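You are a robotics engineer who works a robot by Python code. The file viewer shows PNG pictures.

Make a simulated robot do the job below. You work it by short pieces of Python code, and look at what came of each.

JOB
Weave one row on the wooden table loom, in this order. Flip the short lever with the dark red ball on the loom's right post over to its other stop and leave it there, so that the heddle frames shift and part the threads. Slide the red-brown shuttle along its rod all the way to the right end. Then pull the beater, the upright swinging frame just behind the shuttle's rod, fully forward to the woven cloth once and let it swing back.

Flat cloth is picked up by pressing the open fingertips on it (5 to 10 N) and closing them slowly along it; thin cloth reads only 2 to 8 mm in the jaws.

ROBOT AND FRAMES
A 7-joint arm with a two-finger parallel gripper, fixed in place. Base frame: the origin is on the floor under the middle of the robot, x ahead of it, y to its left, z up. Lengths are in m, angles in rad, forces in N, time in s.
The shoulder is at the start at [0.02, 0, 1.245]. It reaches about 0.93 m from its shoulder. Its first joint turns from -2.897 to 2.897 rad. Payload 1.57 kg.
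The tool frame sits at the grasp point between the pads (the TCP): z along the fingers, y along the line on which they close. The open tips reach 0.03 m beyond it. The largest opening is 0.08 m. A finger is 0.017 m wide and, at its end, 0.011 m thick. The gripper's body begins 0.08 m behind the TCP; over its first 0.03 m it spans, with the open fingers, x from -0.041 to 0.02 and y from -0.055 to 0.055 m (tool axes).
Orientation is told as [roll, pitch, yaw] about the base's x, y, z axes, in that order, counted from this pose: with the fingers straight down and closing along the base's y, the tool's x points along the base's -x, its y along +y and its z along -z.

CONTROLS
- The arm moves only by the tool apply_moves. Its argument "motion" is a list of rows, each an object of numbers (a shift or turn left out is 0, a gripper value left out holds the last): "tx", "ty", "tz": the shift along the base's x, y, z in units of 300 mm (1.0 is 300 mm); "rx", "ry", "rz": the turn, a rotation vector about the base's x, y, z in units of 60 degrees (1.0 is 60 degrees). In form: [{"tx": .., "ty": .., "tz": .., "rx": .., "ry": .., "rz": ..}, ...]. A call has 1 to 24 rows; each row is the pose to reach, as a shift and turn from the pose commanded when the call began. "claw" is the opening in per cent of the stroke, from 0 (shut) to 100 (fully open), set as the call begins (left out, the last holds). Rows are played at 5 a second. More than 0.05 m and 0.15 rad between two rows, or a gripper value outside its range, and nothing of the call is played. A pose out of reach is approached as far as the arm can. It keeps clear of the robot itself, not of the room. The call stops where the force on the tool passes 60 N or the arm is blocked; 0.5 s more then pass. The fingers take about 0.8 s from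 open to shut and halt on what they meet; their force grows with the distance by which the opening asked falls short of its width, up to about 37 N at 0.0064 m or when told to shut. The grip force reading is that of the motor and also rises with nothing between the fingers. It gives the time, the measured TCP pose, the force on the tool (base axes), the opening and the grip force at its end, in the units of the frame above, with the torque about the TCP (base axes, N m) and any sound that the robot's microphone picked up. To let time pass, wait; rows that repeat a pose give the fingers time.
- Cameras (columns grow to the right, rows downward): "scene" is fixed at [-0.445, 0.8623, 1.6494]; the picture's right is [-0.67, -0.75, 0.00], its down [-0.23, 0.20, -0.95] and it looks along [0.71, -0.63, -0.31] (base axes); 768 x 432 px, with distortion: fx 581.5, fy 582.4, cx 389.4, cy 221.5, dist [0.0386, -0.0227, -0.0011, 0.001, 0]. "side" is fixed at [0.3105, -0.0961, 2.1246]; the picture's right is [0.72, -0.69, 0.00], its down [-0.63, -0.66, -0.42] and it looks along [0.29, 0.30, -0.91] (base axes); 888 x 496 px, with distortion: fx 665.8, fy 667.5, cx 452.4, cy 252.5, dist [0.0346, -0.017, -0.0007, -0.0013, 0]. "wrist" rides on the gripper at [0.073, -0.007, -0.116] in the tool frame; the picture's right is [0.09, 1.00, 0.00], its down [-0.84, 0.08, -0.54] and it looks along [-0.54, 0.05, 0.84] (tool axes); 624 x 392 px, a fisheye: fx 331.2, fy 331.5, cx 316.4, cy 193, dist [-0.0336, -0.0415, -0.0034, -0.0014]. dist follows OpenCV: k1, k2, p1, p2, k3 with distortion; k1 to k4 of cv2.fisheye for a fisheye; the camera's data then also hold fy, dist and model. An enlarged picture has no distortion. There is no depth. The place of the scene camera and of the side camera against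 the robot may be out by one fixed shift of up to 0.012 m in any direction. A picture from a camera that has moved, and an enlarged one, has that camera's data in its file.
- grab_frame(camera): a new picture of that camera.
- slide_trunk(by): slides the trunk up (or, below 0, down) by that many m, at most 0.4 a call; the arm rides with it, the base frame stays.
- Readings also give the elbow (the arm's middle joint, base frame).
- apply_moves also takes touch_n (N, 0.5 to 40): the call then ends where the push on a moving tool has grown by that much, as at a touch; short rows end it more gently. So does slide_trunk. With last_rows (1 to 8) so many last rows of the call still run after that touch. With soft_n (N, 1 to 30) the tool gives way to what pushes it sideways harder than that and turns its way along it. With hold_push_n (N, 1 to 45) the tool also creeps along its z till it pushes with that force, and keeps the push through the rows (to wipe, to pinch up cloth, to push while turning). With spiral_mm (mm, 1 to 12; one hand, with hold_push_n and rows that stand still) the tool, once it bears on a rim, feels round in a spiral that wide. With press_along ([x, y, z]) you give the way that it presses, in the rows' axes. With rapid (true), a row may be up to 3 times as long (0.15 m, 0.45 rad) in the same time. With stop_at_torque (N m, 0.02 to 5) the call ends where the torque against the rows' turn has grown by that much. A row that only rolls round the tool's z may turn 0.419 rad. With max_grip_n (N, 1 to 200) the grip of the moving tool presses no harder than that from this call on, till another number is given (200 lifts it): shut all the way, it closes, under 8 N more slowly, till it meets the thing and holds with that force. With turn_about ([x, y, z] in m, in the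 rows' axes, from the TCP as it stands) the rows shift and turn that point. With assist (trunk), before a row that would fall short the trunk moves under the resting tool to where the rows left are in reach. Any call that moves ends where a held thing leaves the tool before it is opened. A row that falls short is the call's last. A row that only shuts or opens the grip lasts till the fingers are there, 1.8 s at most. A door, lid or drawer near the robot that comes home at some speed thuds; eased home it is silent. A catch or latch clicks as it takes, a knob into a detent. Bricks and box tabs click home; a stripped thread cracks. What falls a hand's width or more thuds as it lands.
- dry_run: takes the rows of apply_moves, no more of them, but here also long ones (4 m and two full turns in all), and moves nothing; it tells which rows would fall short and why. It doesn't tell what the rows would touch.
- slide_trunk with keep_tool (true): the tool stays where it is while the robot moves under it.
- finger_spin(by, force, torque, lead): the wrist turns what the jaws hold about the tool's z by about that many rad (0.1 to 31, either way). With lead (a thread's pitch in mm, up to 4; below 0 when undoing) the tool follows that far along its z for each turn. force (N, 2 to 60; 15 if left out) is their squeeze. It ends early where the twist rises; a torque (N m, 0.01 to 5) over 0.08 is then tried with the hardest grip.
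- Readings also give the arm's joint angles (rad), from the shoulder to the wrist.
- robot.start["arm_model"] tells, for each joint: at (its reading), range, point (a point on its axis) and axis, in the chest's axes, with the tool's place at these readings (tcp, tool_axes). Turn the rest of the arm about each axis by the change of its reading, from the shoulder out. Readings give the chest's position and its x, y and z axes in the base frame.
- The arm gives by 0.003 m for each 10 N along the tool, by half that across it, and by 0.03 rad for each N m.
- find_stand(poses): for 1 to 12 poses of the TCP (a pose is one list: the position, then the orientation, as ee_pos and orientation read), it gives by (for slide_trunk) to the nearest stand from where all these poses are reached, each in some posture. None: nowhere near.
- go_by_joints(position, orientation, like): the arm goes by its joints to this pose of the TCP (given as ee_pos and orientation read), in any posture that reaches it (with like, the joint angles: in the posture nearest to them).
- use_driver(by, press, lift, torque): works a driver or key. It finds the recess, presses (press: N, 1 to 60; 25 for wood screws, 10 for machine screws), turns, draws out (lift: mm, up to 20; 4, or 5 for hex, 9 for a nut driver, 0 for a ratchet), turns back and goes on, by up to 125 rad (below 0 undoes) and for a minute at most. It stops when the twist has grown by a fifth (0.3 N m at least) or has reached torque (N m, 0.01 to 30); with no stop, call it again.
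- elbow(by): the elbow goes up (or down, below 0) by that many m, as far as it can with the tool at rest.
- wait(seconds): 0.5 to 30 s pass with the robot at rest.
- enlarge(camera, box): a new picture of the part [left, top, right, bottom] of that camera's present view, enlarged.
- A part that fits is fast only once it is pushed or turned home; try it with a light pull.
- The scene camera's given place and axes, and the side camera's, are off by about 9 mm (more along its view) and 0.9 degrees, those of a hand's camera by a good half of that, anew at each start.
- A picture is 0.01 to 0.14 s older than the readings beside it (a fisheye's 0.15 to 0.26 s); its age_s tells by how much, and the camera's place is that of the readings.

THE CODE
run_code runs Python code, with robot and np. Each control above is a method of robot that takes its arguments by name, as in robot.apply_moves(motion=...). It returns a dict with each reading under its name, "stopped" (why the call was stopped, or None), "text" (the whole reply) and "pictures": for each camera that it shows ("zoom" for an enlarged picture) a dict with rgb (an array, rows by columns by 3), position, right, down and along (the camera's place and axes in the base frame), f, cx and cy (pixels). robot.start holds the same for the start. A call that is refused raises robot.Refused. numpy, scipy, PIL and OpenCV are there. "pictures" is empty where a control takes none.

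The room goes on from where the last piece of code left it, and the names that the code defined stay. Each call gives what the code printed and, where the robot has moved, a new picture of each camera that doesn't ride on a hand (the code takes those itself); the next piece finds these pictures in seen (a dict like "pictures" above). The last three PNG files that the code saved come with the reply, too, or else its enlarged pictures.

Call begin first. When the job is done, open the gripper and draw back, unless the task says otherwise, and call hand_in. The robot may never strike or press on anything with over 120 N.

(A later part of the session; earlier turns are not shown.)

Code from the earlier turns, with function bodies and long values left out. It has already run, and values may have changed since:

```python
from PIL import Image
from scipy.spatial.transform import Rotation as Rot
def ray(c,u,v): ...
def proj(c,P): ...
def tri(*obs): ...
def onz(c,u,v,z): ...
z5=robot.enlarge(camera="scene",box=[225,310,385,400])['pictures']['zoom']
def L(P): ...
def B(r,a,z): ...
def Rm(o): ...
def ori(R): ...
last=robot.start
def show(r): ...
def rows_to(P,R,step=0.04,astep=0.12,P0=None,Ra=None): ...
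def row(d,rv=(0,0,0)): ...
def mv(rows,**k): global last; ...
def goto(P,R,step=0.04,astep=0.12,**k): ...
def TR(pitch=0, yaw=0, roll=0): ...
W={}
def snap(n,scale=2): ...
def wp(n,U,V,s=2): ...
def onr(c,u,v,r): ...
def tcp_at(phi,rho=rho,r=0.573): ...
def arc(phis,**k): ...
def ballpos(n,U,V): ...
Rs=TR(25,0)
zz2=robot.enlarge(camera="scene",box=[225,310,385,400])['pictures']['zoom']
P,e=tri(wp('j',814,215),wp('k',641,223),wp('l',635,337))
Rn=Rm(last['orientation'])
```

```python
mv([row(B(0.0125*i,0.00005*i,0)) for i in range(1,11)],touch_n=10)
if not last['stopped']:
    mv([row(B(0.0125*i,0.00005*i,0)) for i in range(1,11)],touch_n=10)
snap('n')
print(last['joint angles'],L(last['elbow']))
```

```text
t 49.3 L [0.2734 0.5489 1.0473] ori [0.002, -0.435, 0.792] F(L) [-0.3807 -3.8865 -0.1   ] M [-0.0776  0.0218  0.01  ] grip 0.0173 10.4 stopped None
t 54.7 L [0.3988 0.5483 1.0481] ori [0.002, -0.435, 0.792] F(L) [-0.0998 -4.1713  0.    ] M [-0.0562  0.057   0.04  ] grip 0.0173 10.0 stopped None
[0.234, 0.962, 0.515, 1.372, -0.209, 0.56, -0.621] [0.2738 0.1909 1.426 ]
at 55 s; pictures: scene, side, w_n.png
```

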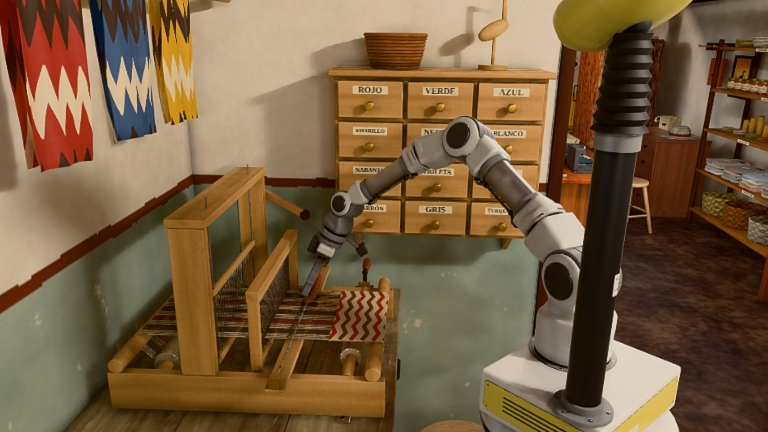

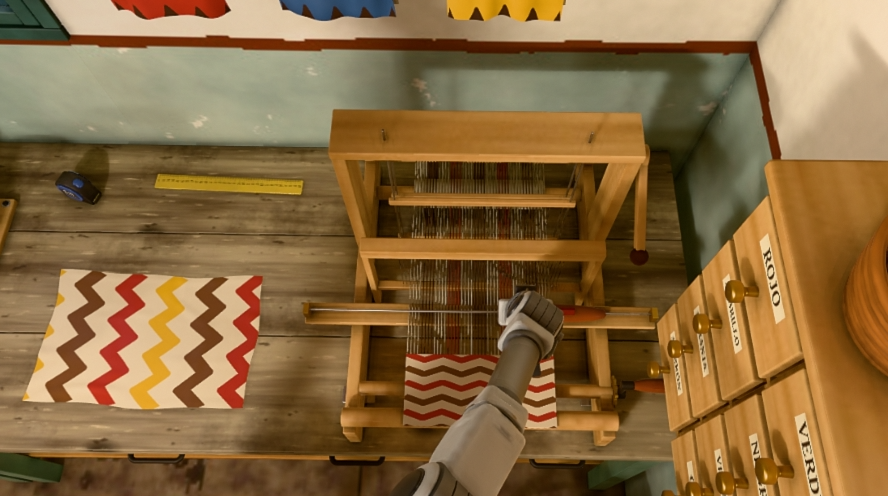

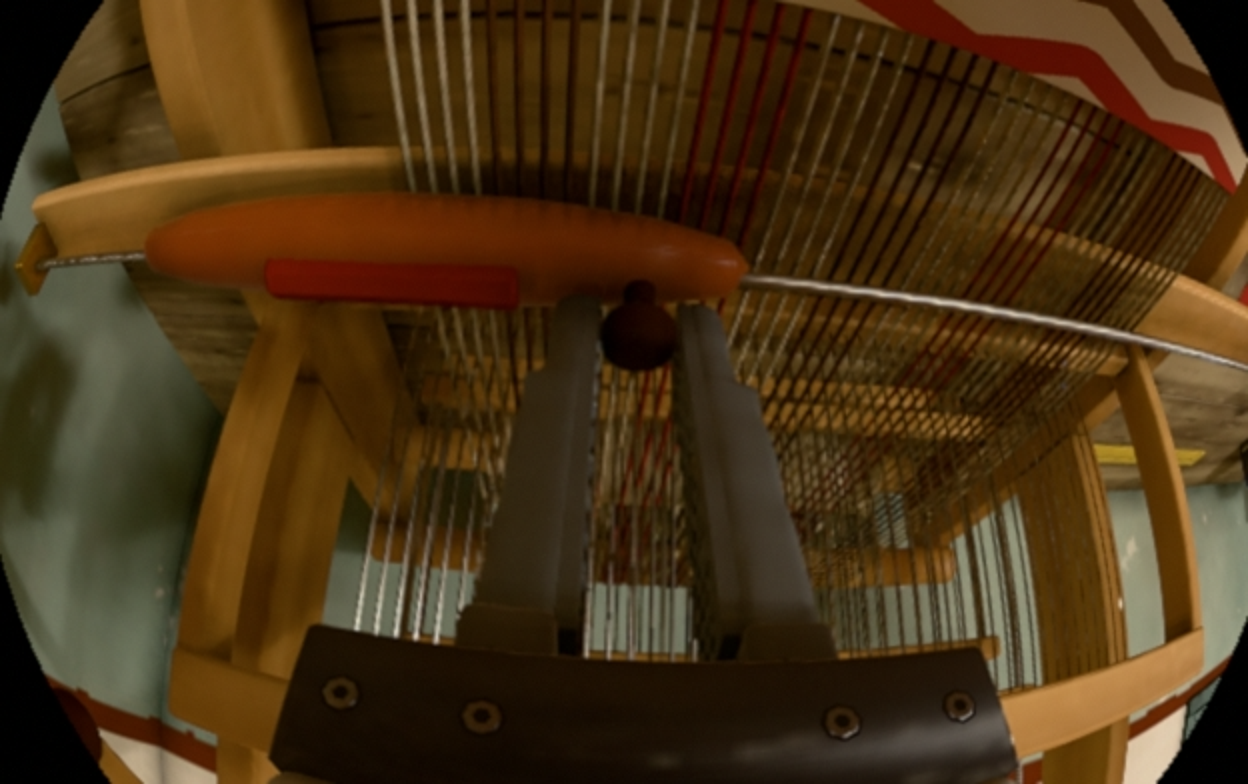

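```python
mv([row(B(0.005*i,-0.0012-0.00005*i,0)) for i in range(1,19)],touch_n=8)
snap('o')
zz2=robot.enlarge(camera="side",box=[520,260,700,360])['pictures']['zoom'];Image.fromarray(zz2['rgb']).save('z2.png')
```

```text
t 59.1 L [0.4709 0.5481 1.0476] ori [0.013, -0.434, 0.796] F(L) [-2.7057 -2.6682  1.7   ] M [-0.0276  0.0992  0.06  ] grip 0.0173 9.7 stopped stopped in row 17: the force on the tool changed by as much as was asked; the commanded pose now lies on the row's line, as far along as the tool got
at 60 s; pictures: scene, side, w_o.png, z2.png
```

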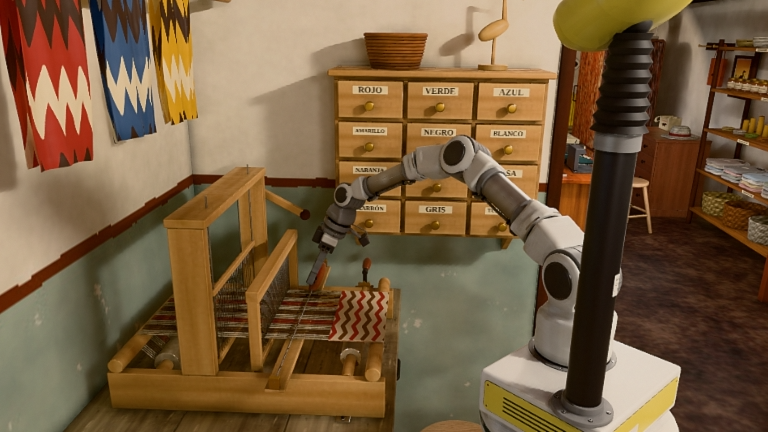

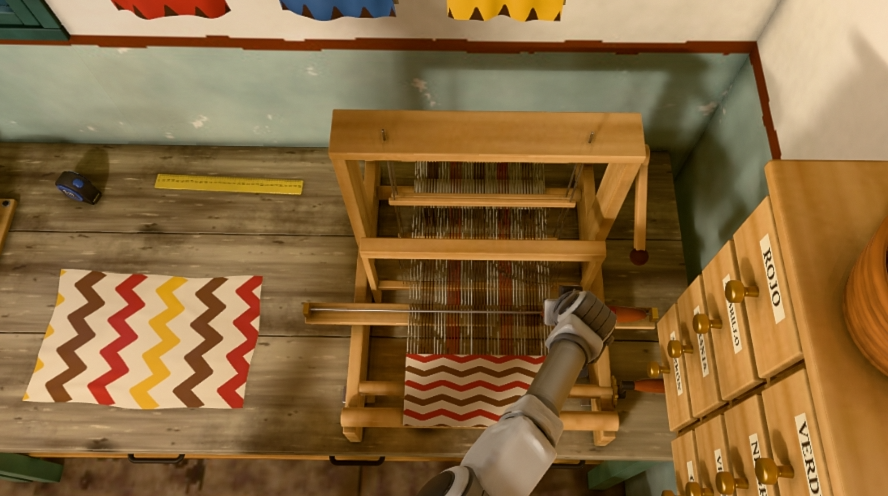

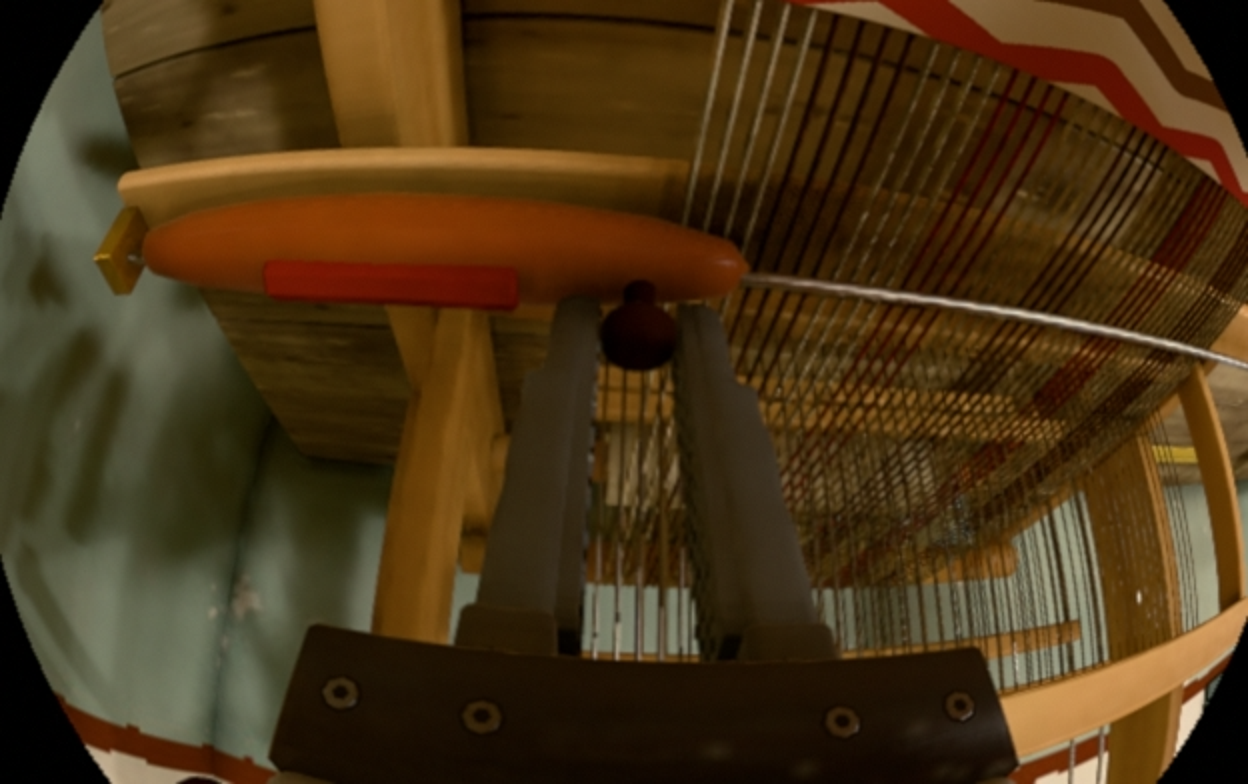

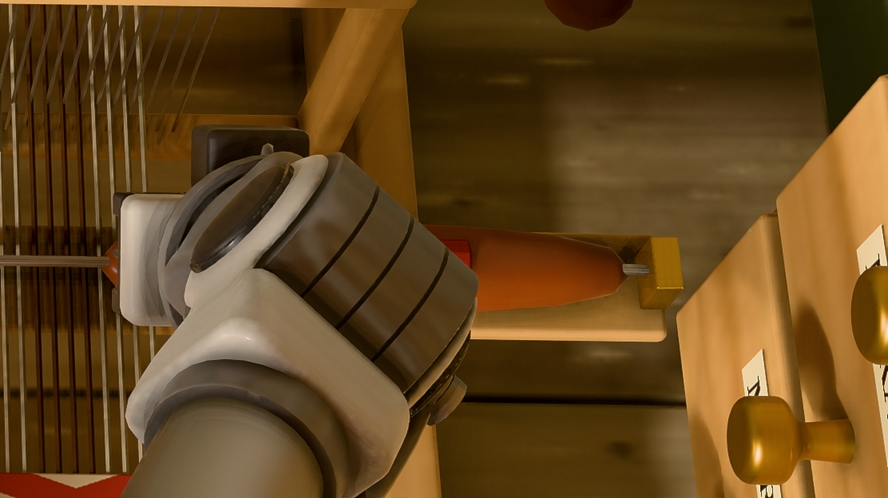

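```python
mv([row(B(0.001*i,0,0)) for i in range(1,11)],touch_n=9)
snap('p')
show(robot.wait(seconds=0.5))
mv([row([0,0,0])]*4,claw=40)
p=np.array(last['ee_pos'])
goto(p-0.04*Rs[:,2],Rs,step=0.01)
goto(B(0.36,0.49,1.21),Rs,step=0.025)
snap('q')
zz2=robot.enlarge(camera="side",box=[520,260,700,360])['pictures']['zoom'];Image.fromarray(zz2['rgb']).save('z2.png')
```

```text
t 61.4 L [0.4709 0.5483 1.0475] ori [0.016, -0.428, 0.789] F(L) [-2.5663 -2.952   0.7   ] M [-0.0279  0.0568  0.02  ] grip 0.0173 9.9 stopped stopped in row 6: the force on the tool changed by as much as was asked; the commanded pose now lies on the row's line, as far along as the tool got
t 62.4 L [0.4707 0.5483 1.0474] ori [0.006, -0.433, 0.789] F(L) [-0.7249 -2.5406  1.1   ] M [-0.0562  0.057   0.01  ] grip 0.0172 10.1 stopped None
t 63.5 L [0.4693 0.5493 1.0463] ori [0.006, -0.433, 0.789] F(L) [-0.1414  0.001  -0.6   ] M [ 0.0002  0.0283 -0.03  ] grip 0.0323 0.1 stopped None
t 64.7 L [0.4682 0.5332 1.0826] ori [-0.008, -0.434, 0.794] F(L) [0.0712 0.0702 0.8   ] M [0.0071 0.007  0.03  ] grip 0.0323 0.2 stopped None
t 66.7 L [0.3609 0.4879 1.2076] ori [0.002, -0.445, 0.793] F(L) [ 0.986  -0.5726 -0.1   ] M [-0.0284 -0.0139  0.01  ] grip 0.0323 0.0 stopped None
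at 67 s; pictures: scene, side, w_p.png, w_q.png, z2.png
```

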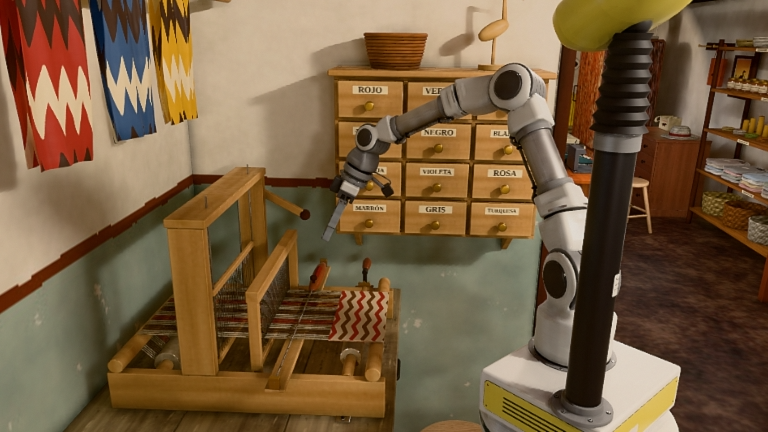

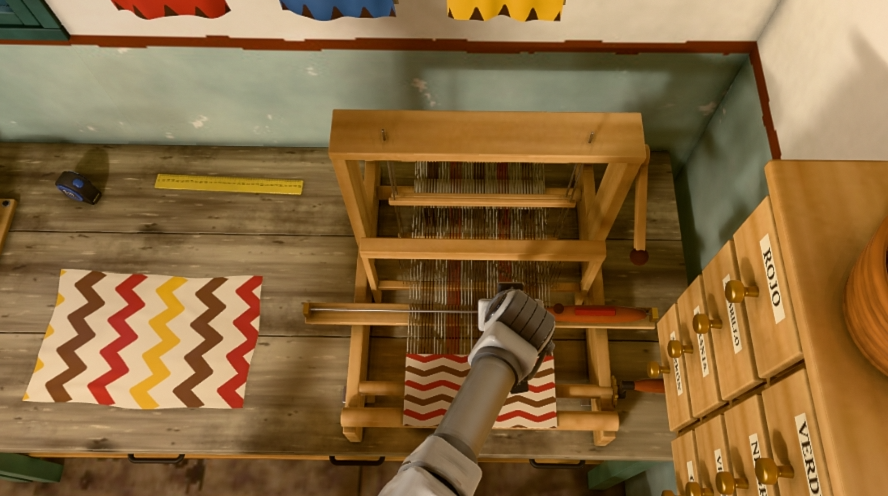

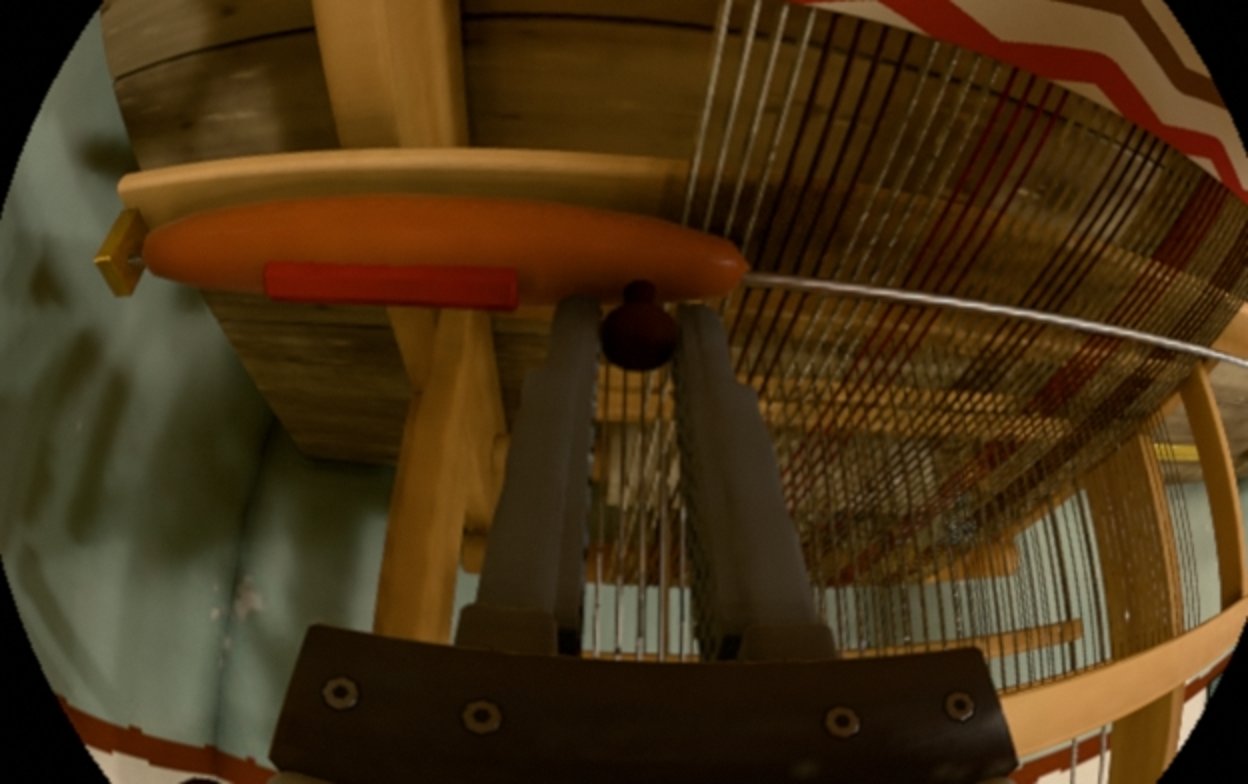

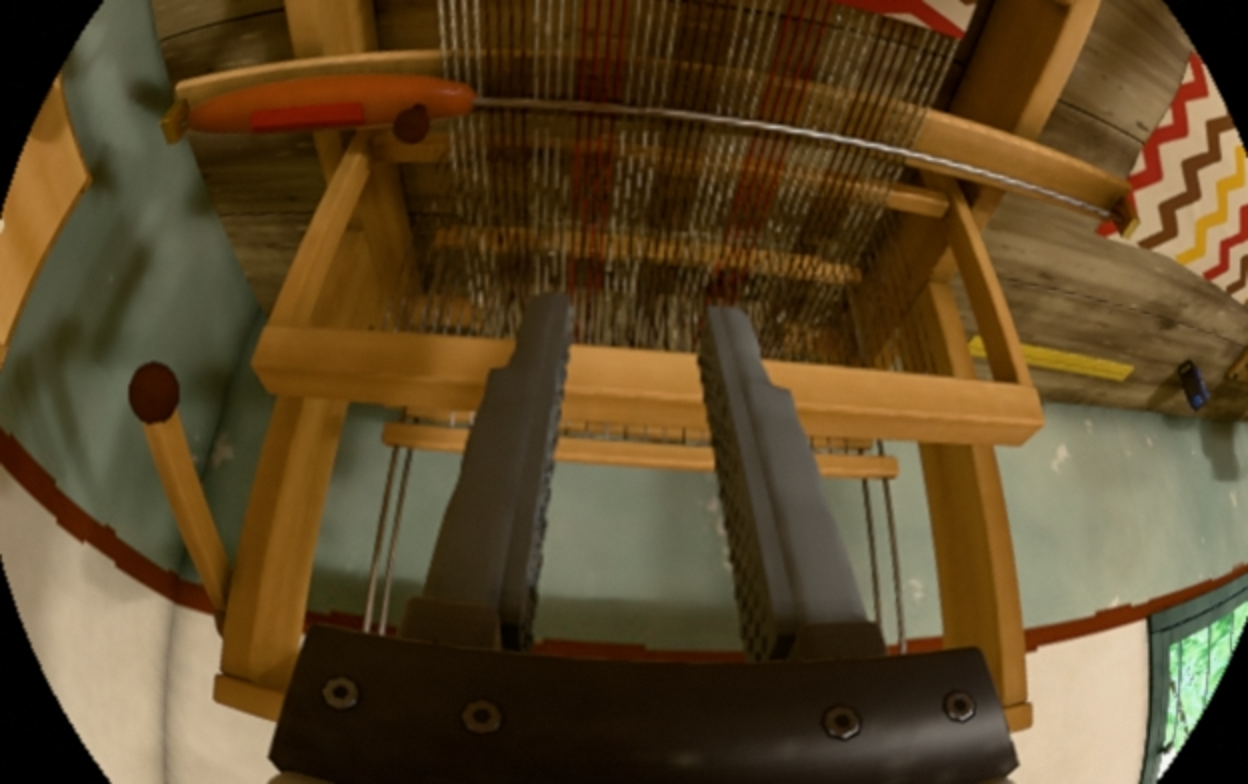

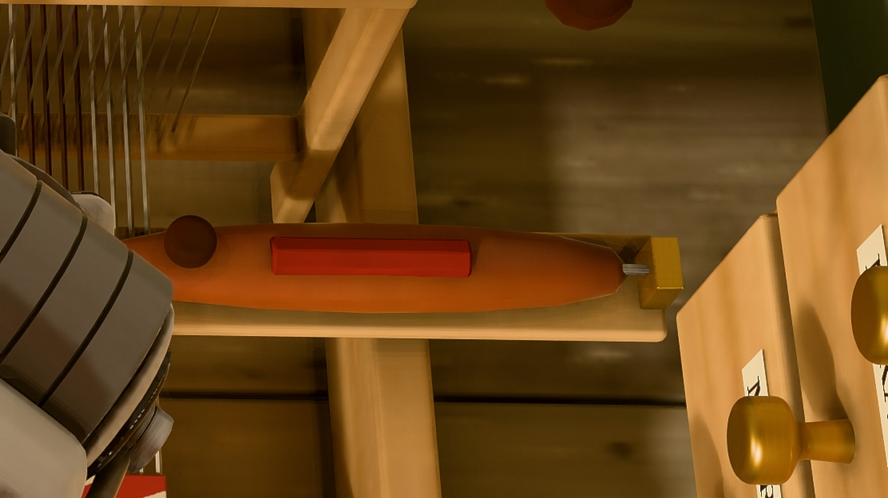

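```python
print('TL top back',L(tri(wp('j',645,507),wp('q',1022,445),wp('b',933,388))[0]))
print('TL top front',L(tri(wp('j',651,484),wp('q',1043,426),wp('b',940,362))[0]))
print('TL bottom front',L(tri(wp('j',652,436),wp('q',1036,388))[0]))
print('TR top front',L(tri(wp('j',15,405),wp('q',251,362),wp('b',397,320))[0]))
print('top beam R front',L(tri(wp('d',813,370),wp('i',739,402),wp('q',214,698))[0]))
print('heddle bar L',L(tri(wp('j',557,517),wp('q',896,467))[0]))
print('heddle bar R',L(tri(wp('f',1010,136),wp('q',386,434),wp('i',864,110))[0]))
print('upright foot (scene)',L(onr(z5,152,297,0.145)),L(onr(z5,140,20,0.145)))
Rb=TR(18,0)
goto(B(0.33,0.56,1.22),Rb,step=0.025,claw=0,max_grip_n=20)
goto(B(0.33,0.64,1.195),Rb,step=0.015,touch_n=5)
snap('r')
zz=robot.enlarge(camera="scene",box=[170,140,400,400])['pictures']['zoom'];Image.fromarray(zz['rgb']).save('z.png')
```

```text
TL top back [0.135  0.6347 1.1354]
TL top front [0.1355 0.6123 1.1348]
TL bottom front [0.1328 0.616  1.1116]
TR top front [0.5319 0.6112 1.137 ]
top beam R front [0.5722 0.7031 1.2954]
heddle bar L [0.1746 0.7232 1.11  ]
heddle bar R [0.4982 0.7202 1.1126]
upright foot (scene) [0.145  0.6361 0.9672] [0.145  0.6317 1.1031]
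t 68.5 L [0.3288 0.5616 1.2215] ori [0.005, -0.308, 0.791] F(L) [0.2146 0.3521 0.4   ] M [ 0.0213  0.0069 -0.03  ] grip 0.0 0.9 stopped None
t 72.2 L [0.3314 0.6392 1.1962] ori [0.004, -0.314, 0.792] F(L) [ 0.8485 -0.0059  0.2   ] M [-0.0069  0.0213 -0.01  ] grip 0.0 1.2 stopped None
at 73 s; pictures: scene, side, w_r.png, z.png
```

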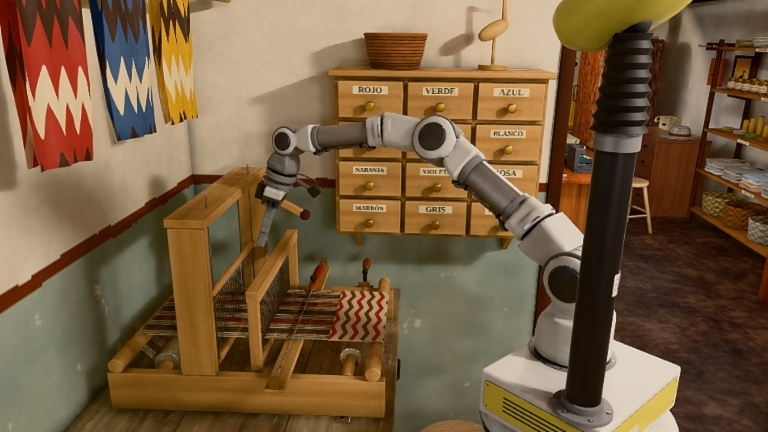

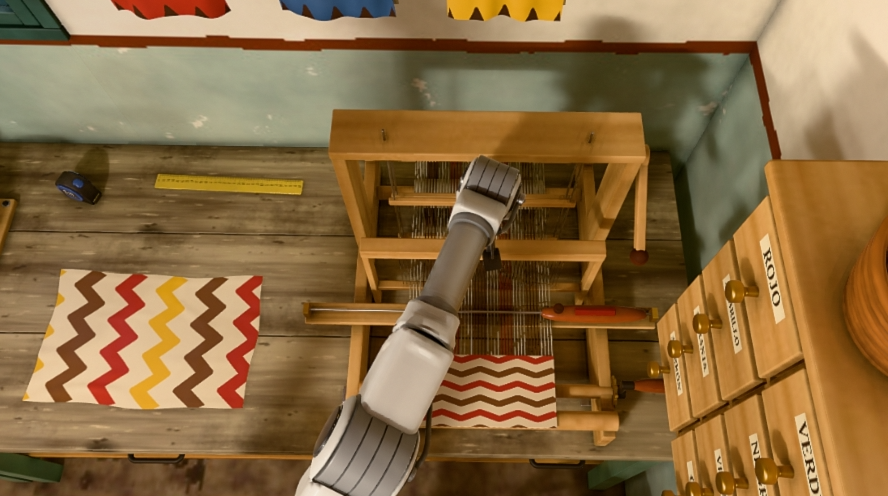

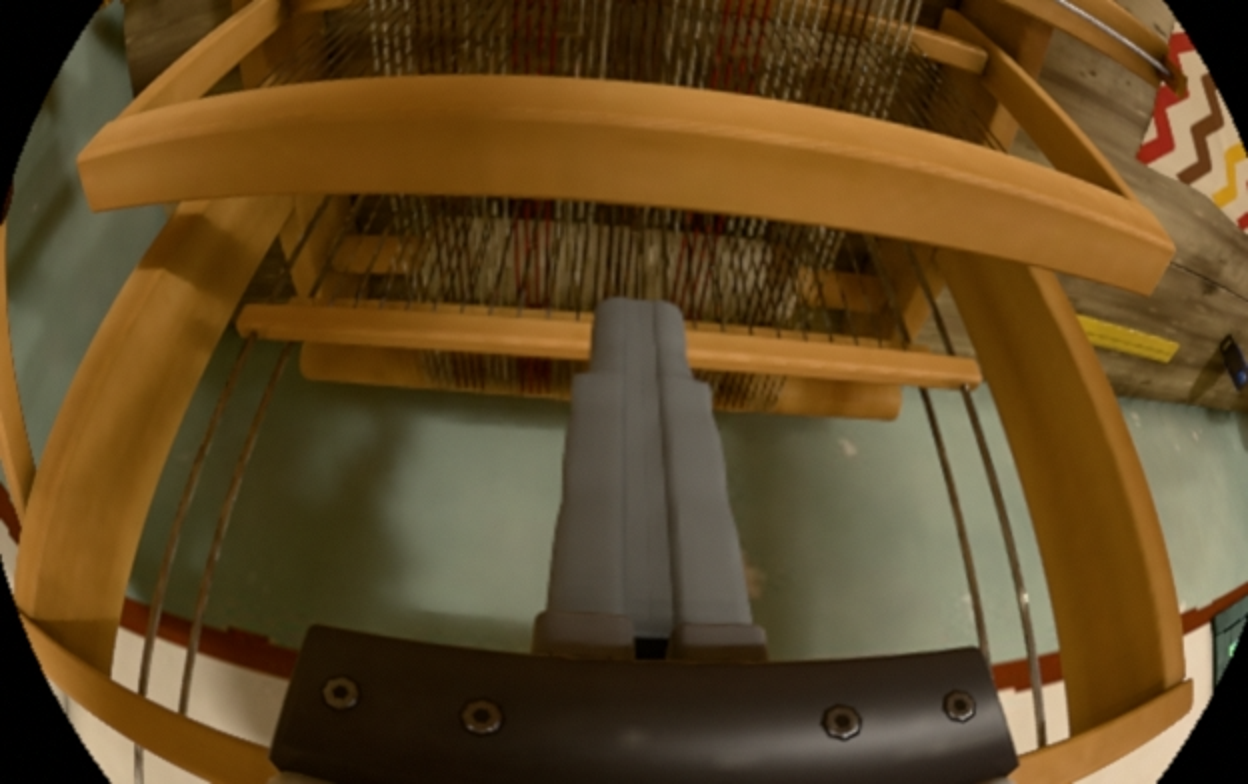

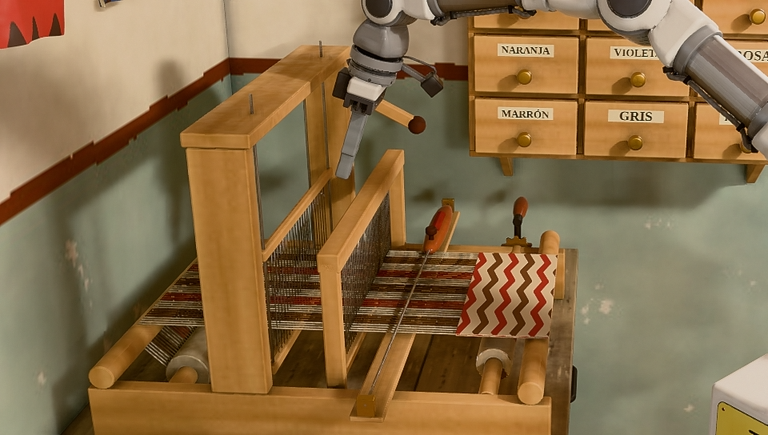

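```python
print('TL back',L(tri(wp('q',1022,445),wp('r',1150,293),wp('j',645,507))[0]),'TR back',L(tri(wp('q',275,396),wp('r',95,211))[0]))
zb0=robot.enlarge(camera="scene",box=[200,255,400,390])['pictures']['zoom']
goto(B(0.33,0.656,1.175),Rb,step=0.01,touch_n=4)
goto(B(0.33,0.658,1.135),Rb,step=0.008,touch_n=4)
if not last['stopped']:
    mv([row(B(0,-0.005*i,-0.004*(i/11)**2)) for i in range(1,12)],touch_n=12)
snap('s')
zb1=robot.enlarge(camera="scene",box=[200,255,400,390])['pictures']['zoom'];Image.fromarray(zb0['rgb']).save('z0.png');Image.fromarray(zb1['rgb']).save('z1.png')
```

```text
TL back [0.1339 0.638  1.134 ] TR back [0.5245 0.6317 1.1421]
t 74.2 L [0.3298 0.6558 1.1751] ori [-0.006, -0.316, 0.796] F(L) [-0.0673  0.4955  0.    ] M [ 0.007  -0.0071  0.03  ] grip 0.0 1.6 stopped None
t 76.4 L [0.3302 0.6593 1.1342] ori [0.002, -0.314, 0.787] F(L) [ 0.0673 -0.4955  0.6   ] M [-0.0072 -0.0212 -0.03  ] grip 0.0 0.8 stopped None
t 79.0 L [0.3306 0.6039 1.1298] ori [0.004, -0.314, 0.787] F(L) [0.7901 1.7623 0.5   ] M [-0.0285 -0.0281 -0.01  ] grip 0.0 0.5 stopped None
at 80 s; pictures: scene, side, w_s.png, z0.png, z1.png
```

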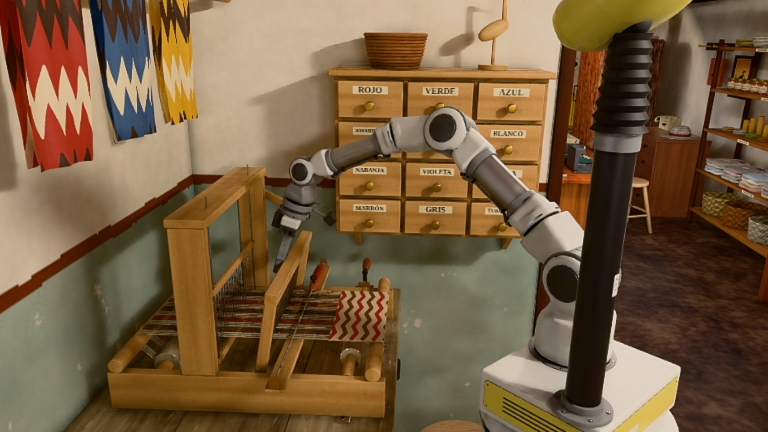

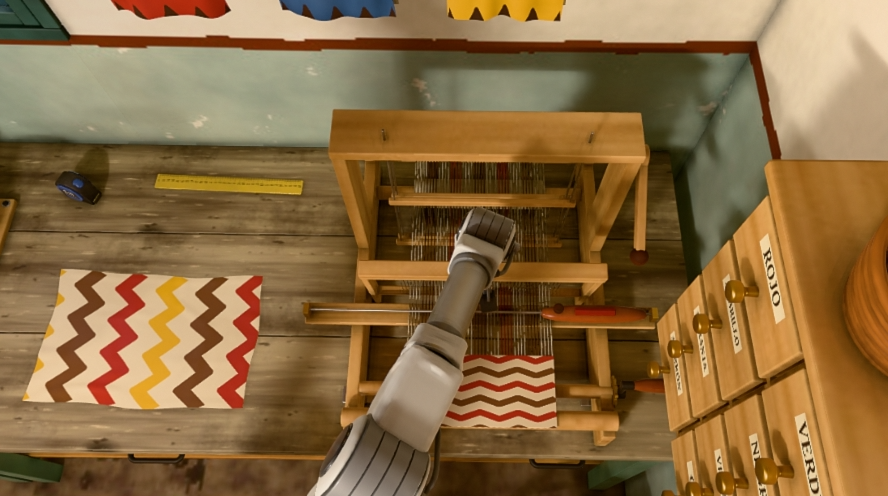

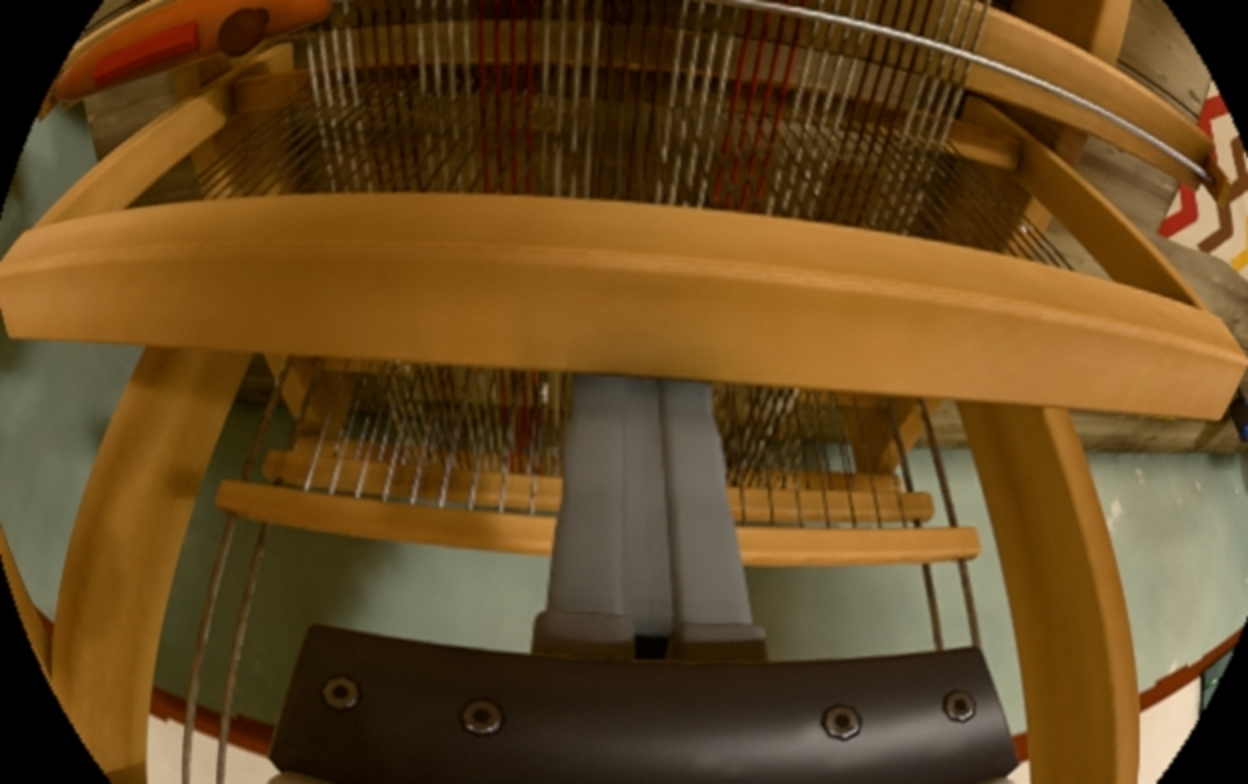

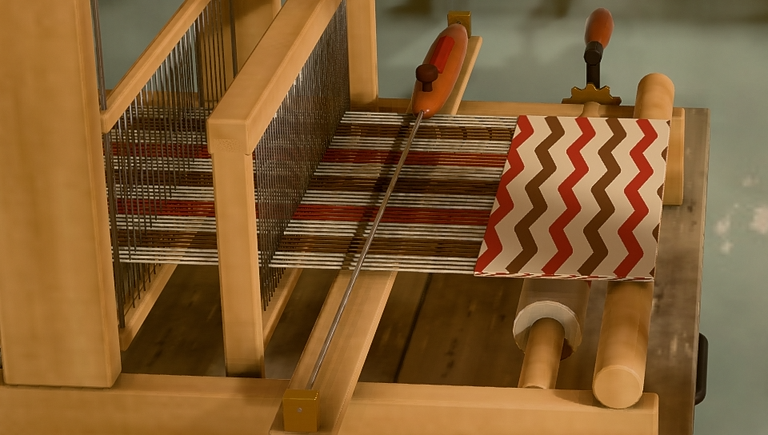

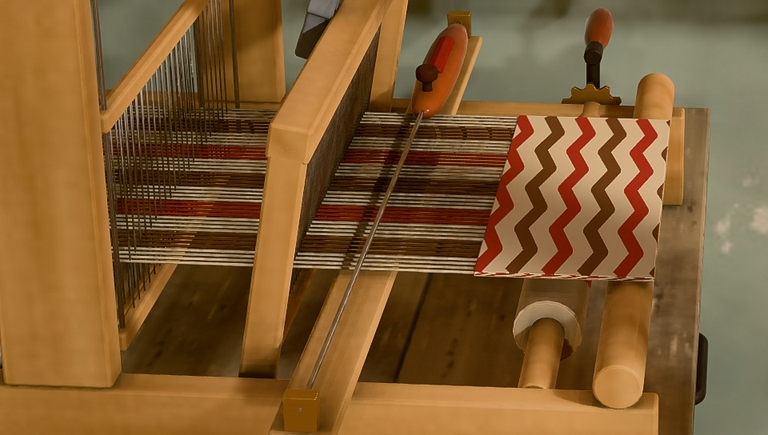

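```python
def line(c,p,q,r=0.135): return L(onr(c,*p,r))[1:],L(onr(c,*q,r))[1:]
l0=line(zb0,(229,156),(241,372)); l1=line(zb1,(286,161),(257,372))
print(l0,l1)
d0=l0[0]-l0[1];d1=l1[0]-l1[1]
t=np.linalg.solve(np.array([d0,-d1]).T,l1[1]-l0[1]);pv=l0[1]+t[0]*d0
print('pivot(scene frame)',pv,'angles',np.degrees(np.arctan2(-d0[0],d0[1])),np.degrees(np.arctan2(-d1[0],d1[1])))
print('top(scene frame)',L(onr(zb0,227,121,0.135)))
```

```text
(array([0.6313, 1.1312]), array([0.6346, 0.9762])) (array([0.5953, 1.1286]), array([0.6241, 0.9765]))
pivot(scene frame) [0.636  0.9134] angles 1.2488522018262596 10.70664498562305
top(scene frame) [0.135  0.6308 1.1552]
at 80 s; pictures: none, as the robot has not moved
```

```python
def beat_pose(t):
    f=np.radians(t)
    e=np.array([0.625+0.012*np.cos(f)-0.242*np.sin(f),0.895+0.012*np.sin(f)+0.242*np.cos(f)])
    pit=max(18,t+5);R=TR(pit,0)
    P=B(0.3305,e[0],e[1])-0.0045*R[:,0]+0.0075*R[:,2]
    return P,R
print(L(beat_pose(9.5)[0]),L(last['ee_pos']))
def beat(ts,**k):
    p=np.array(last['ee_pos']);Ra=Rm(last['orientation'])
    rows=[]
    for t in ts:
        P,R=beat_pose(t);rows.append(row(P-p,Rot.from_matrix(R@Ra.T).as_rotvec()))
    return mv(rows,**k)
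beat(np.arange(10.5,23,1.0),touch_n=8)
snap('t')
zb2=robot.enlarge(camera="scene",box=[200,255,400,390])['pictures']['zoom'];Image.fromarray(zb2['rgb']).save('z1.png')
```

```text
[0.3305 0.6035 1.1299] [0.3306 0.6039 1.1298]
t 82.5 L [0.3298 0.5508 1.1211] ori [-0.003, -0.478, 0.79] F(L) [ 0.7763 -0.2176  1.5   ] M [-0.0496 -0.0209 -0.02  ] grip 0.0 0.1 stopped None
at 83 s; pictures: scene, side, w_t.png, z1.png
```

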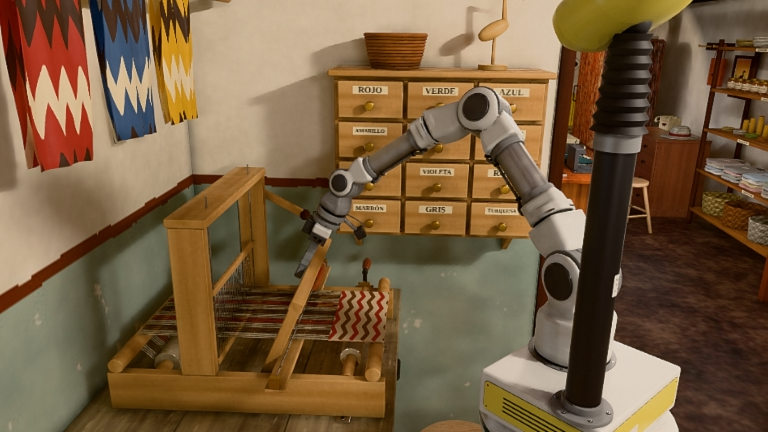

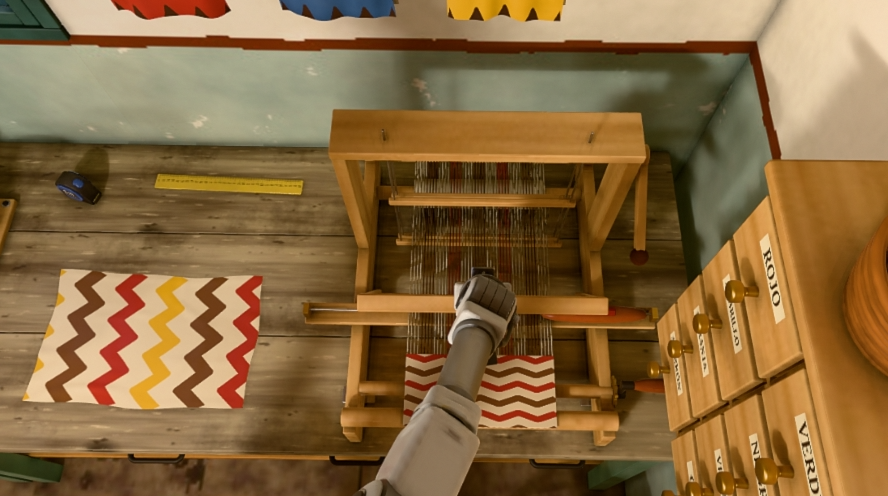

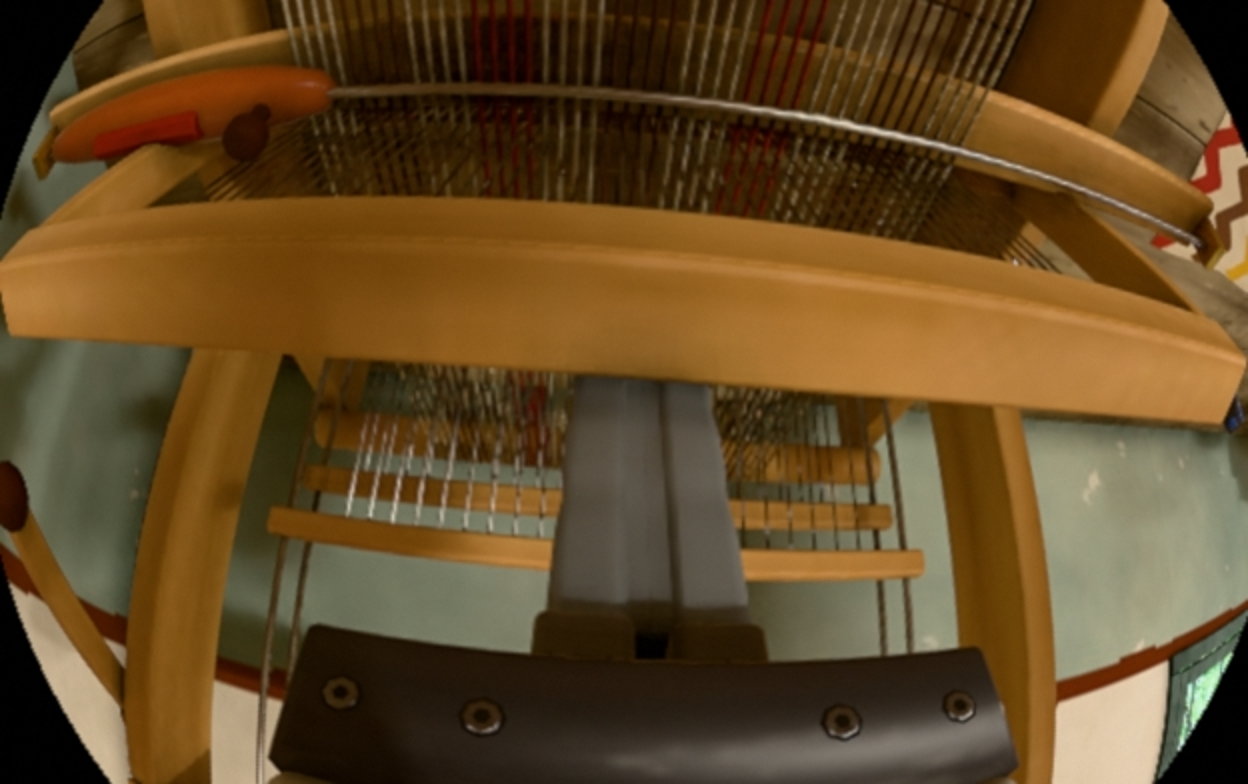

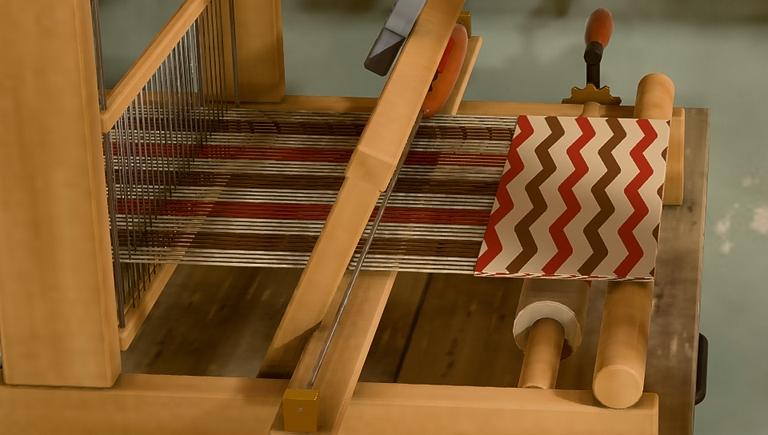

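```python
beat(np.arange(23.2,35,0.7),touch_n=7)
snap('u')
zb3=robot.enlarge(camera="scene",box=[200,255,400,390])['pictures']['zoom'];Image.fromarray(zb3['rgb']).save('z1.png')
```

```text
t 86.9 L [0.331  0.5072 1.0962] ori [0.001, -0.691, 0.794] F(L) [-0.7724  0.7832  0.3   ] M [-0.0351  0.0356 -0.02  ] grip 0.0 0.9 stopped None
at 87 s; pictures: scene, side, w_u.png, z1.png
```

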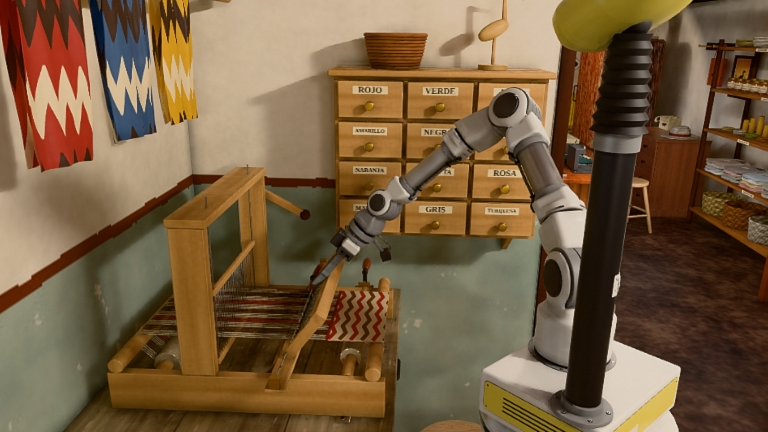

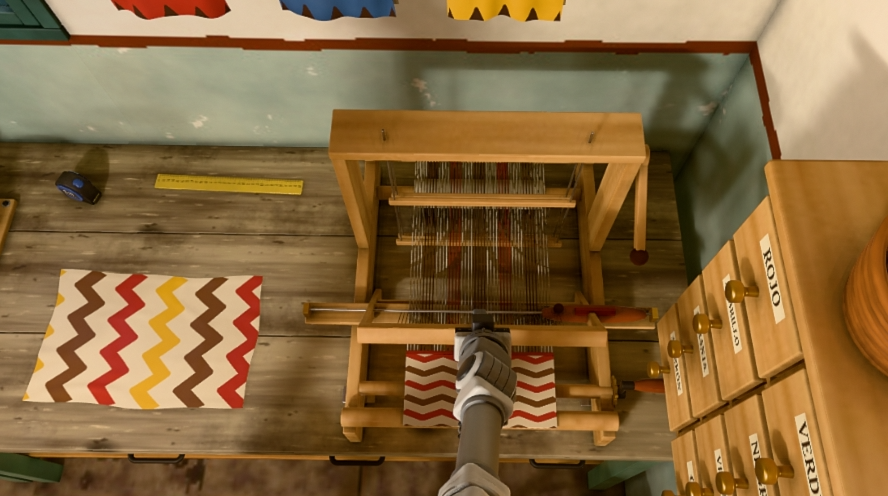

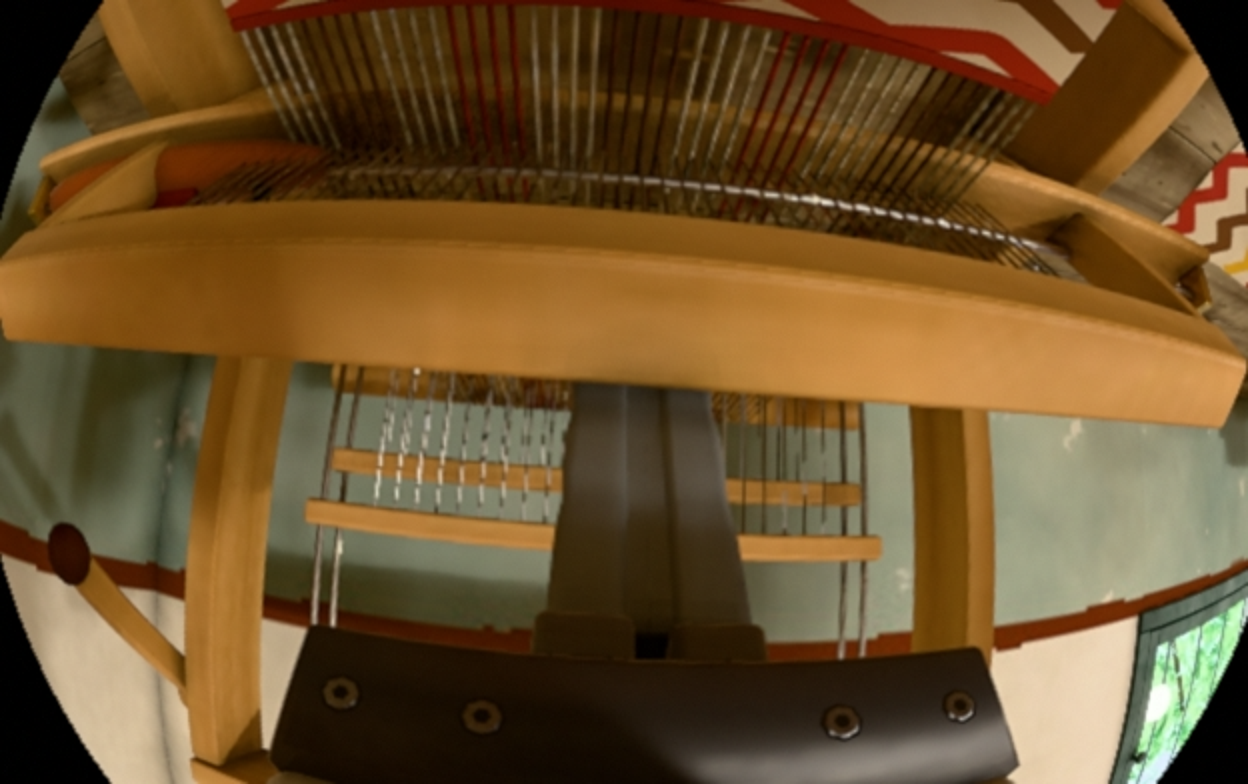

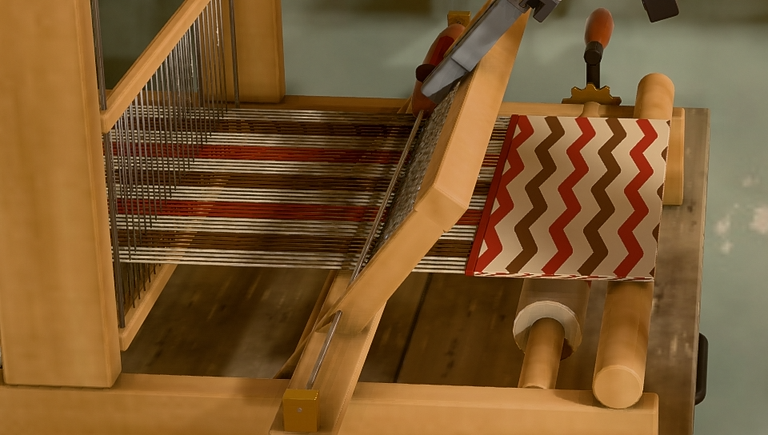

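```python
beat(np.arange(35.6,46,0.6),touch_n=6)
snap('v')
zb4=robot.enlarge(camera="scene",box=[220,235,420,390])['pictures']['zoom'];Image.fromarray(zb4['rgb']).save('z1.png')
```

```text
t 89.4 L [0.3304 0.4947 1.0941] ori [-0.006, -0.753, 0.796] F(L) [-0.1296  1.698   2.    ] M [-0.0566  0.0004 -0.01  ] grip 0.0 0.0 stopped stopped in row 7: the force on the tool changed by as much as was asked; the commanded pose now lies on the row's line, as far along as the tool got
  >> heard: thud
at 90 s; pictures: scene, side, w_v.png, z1.png
```

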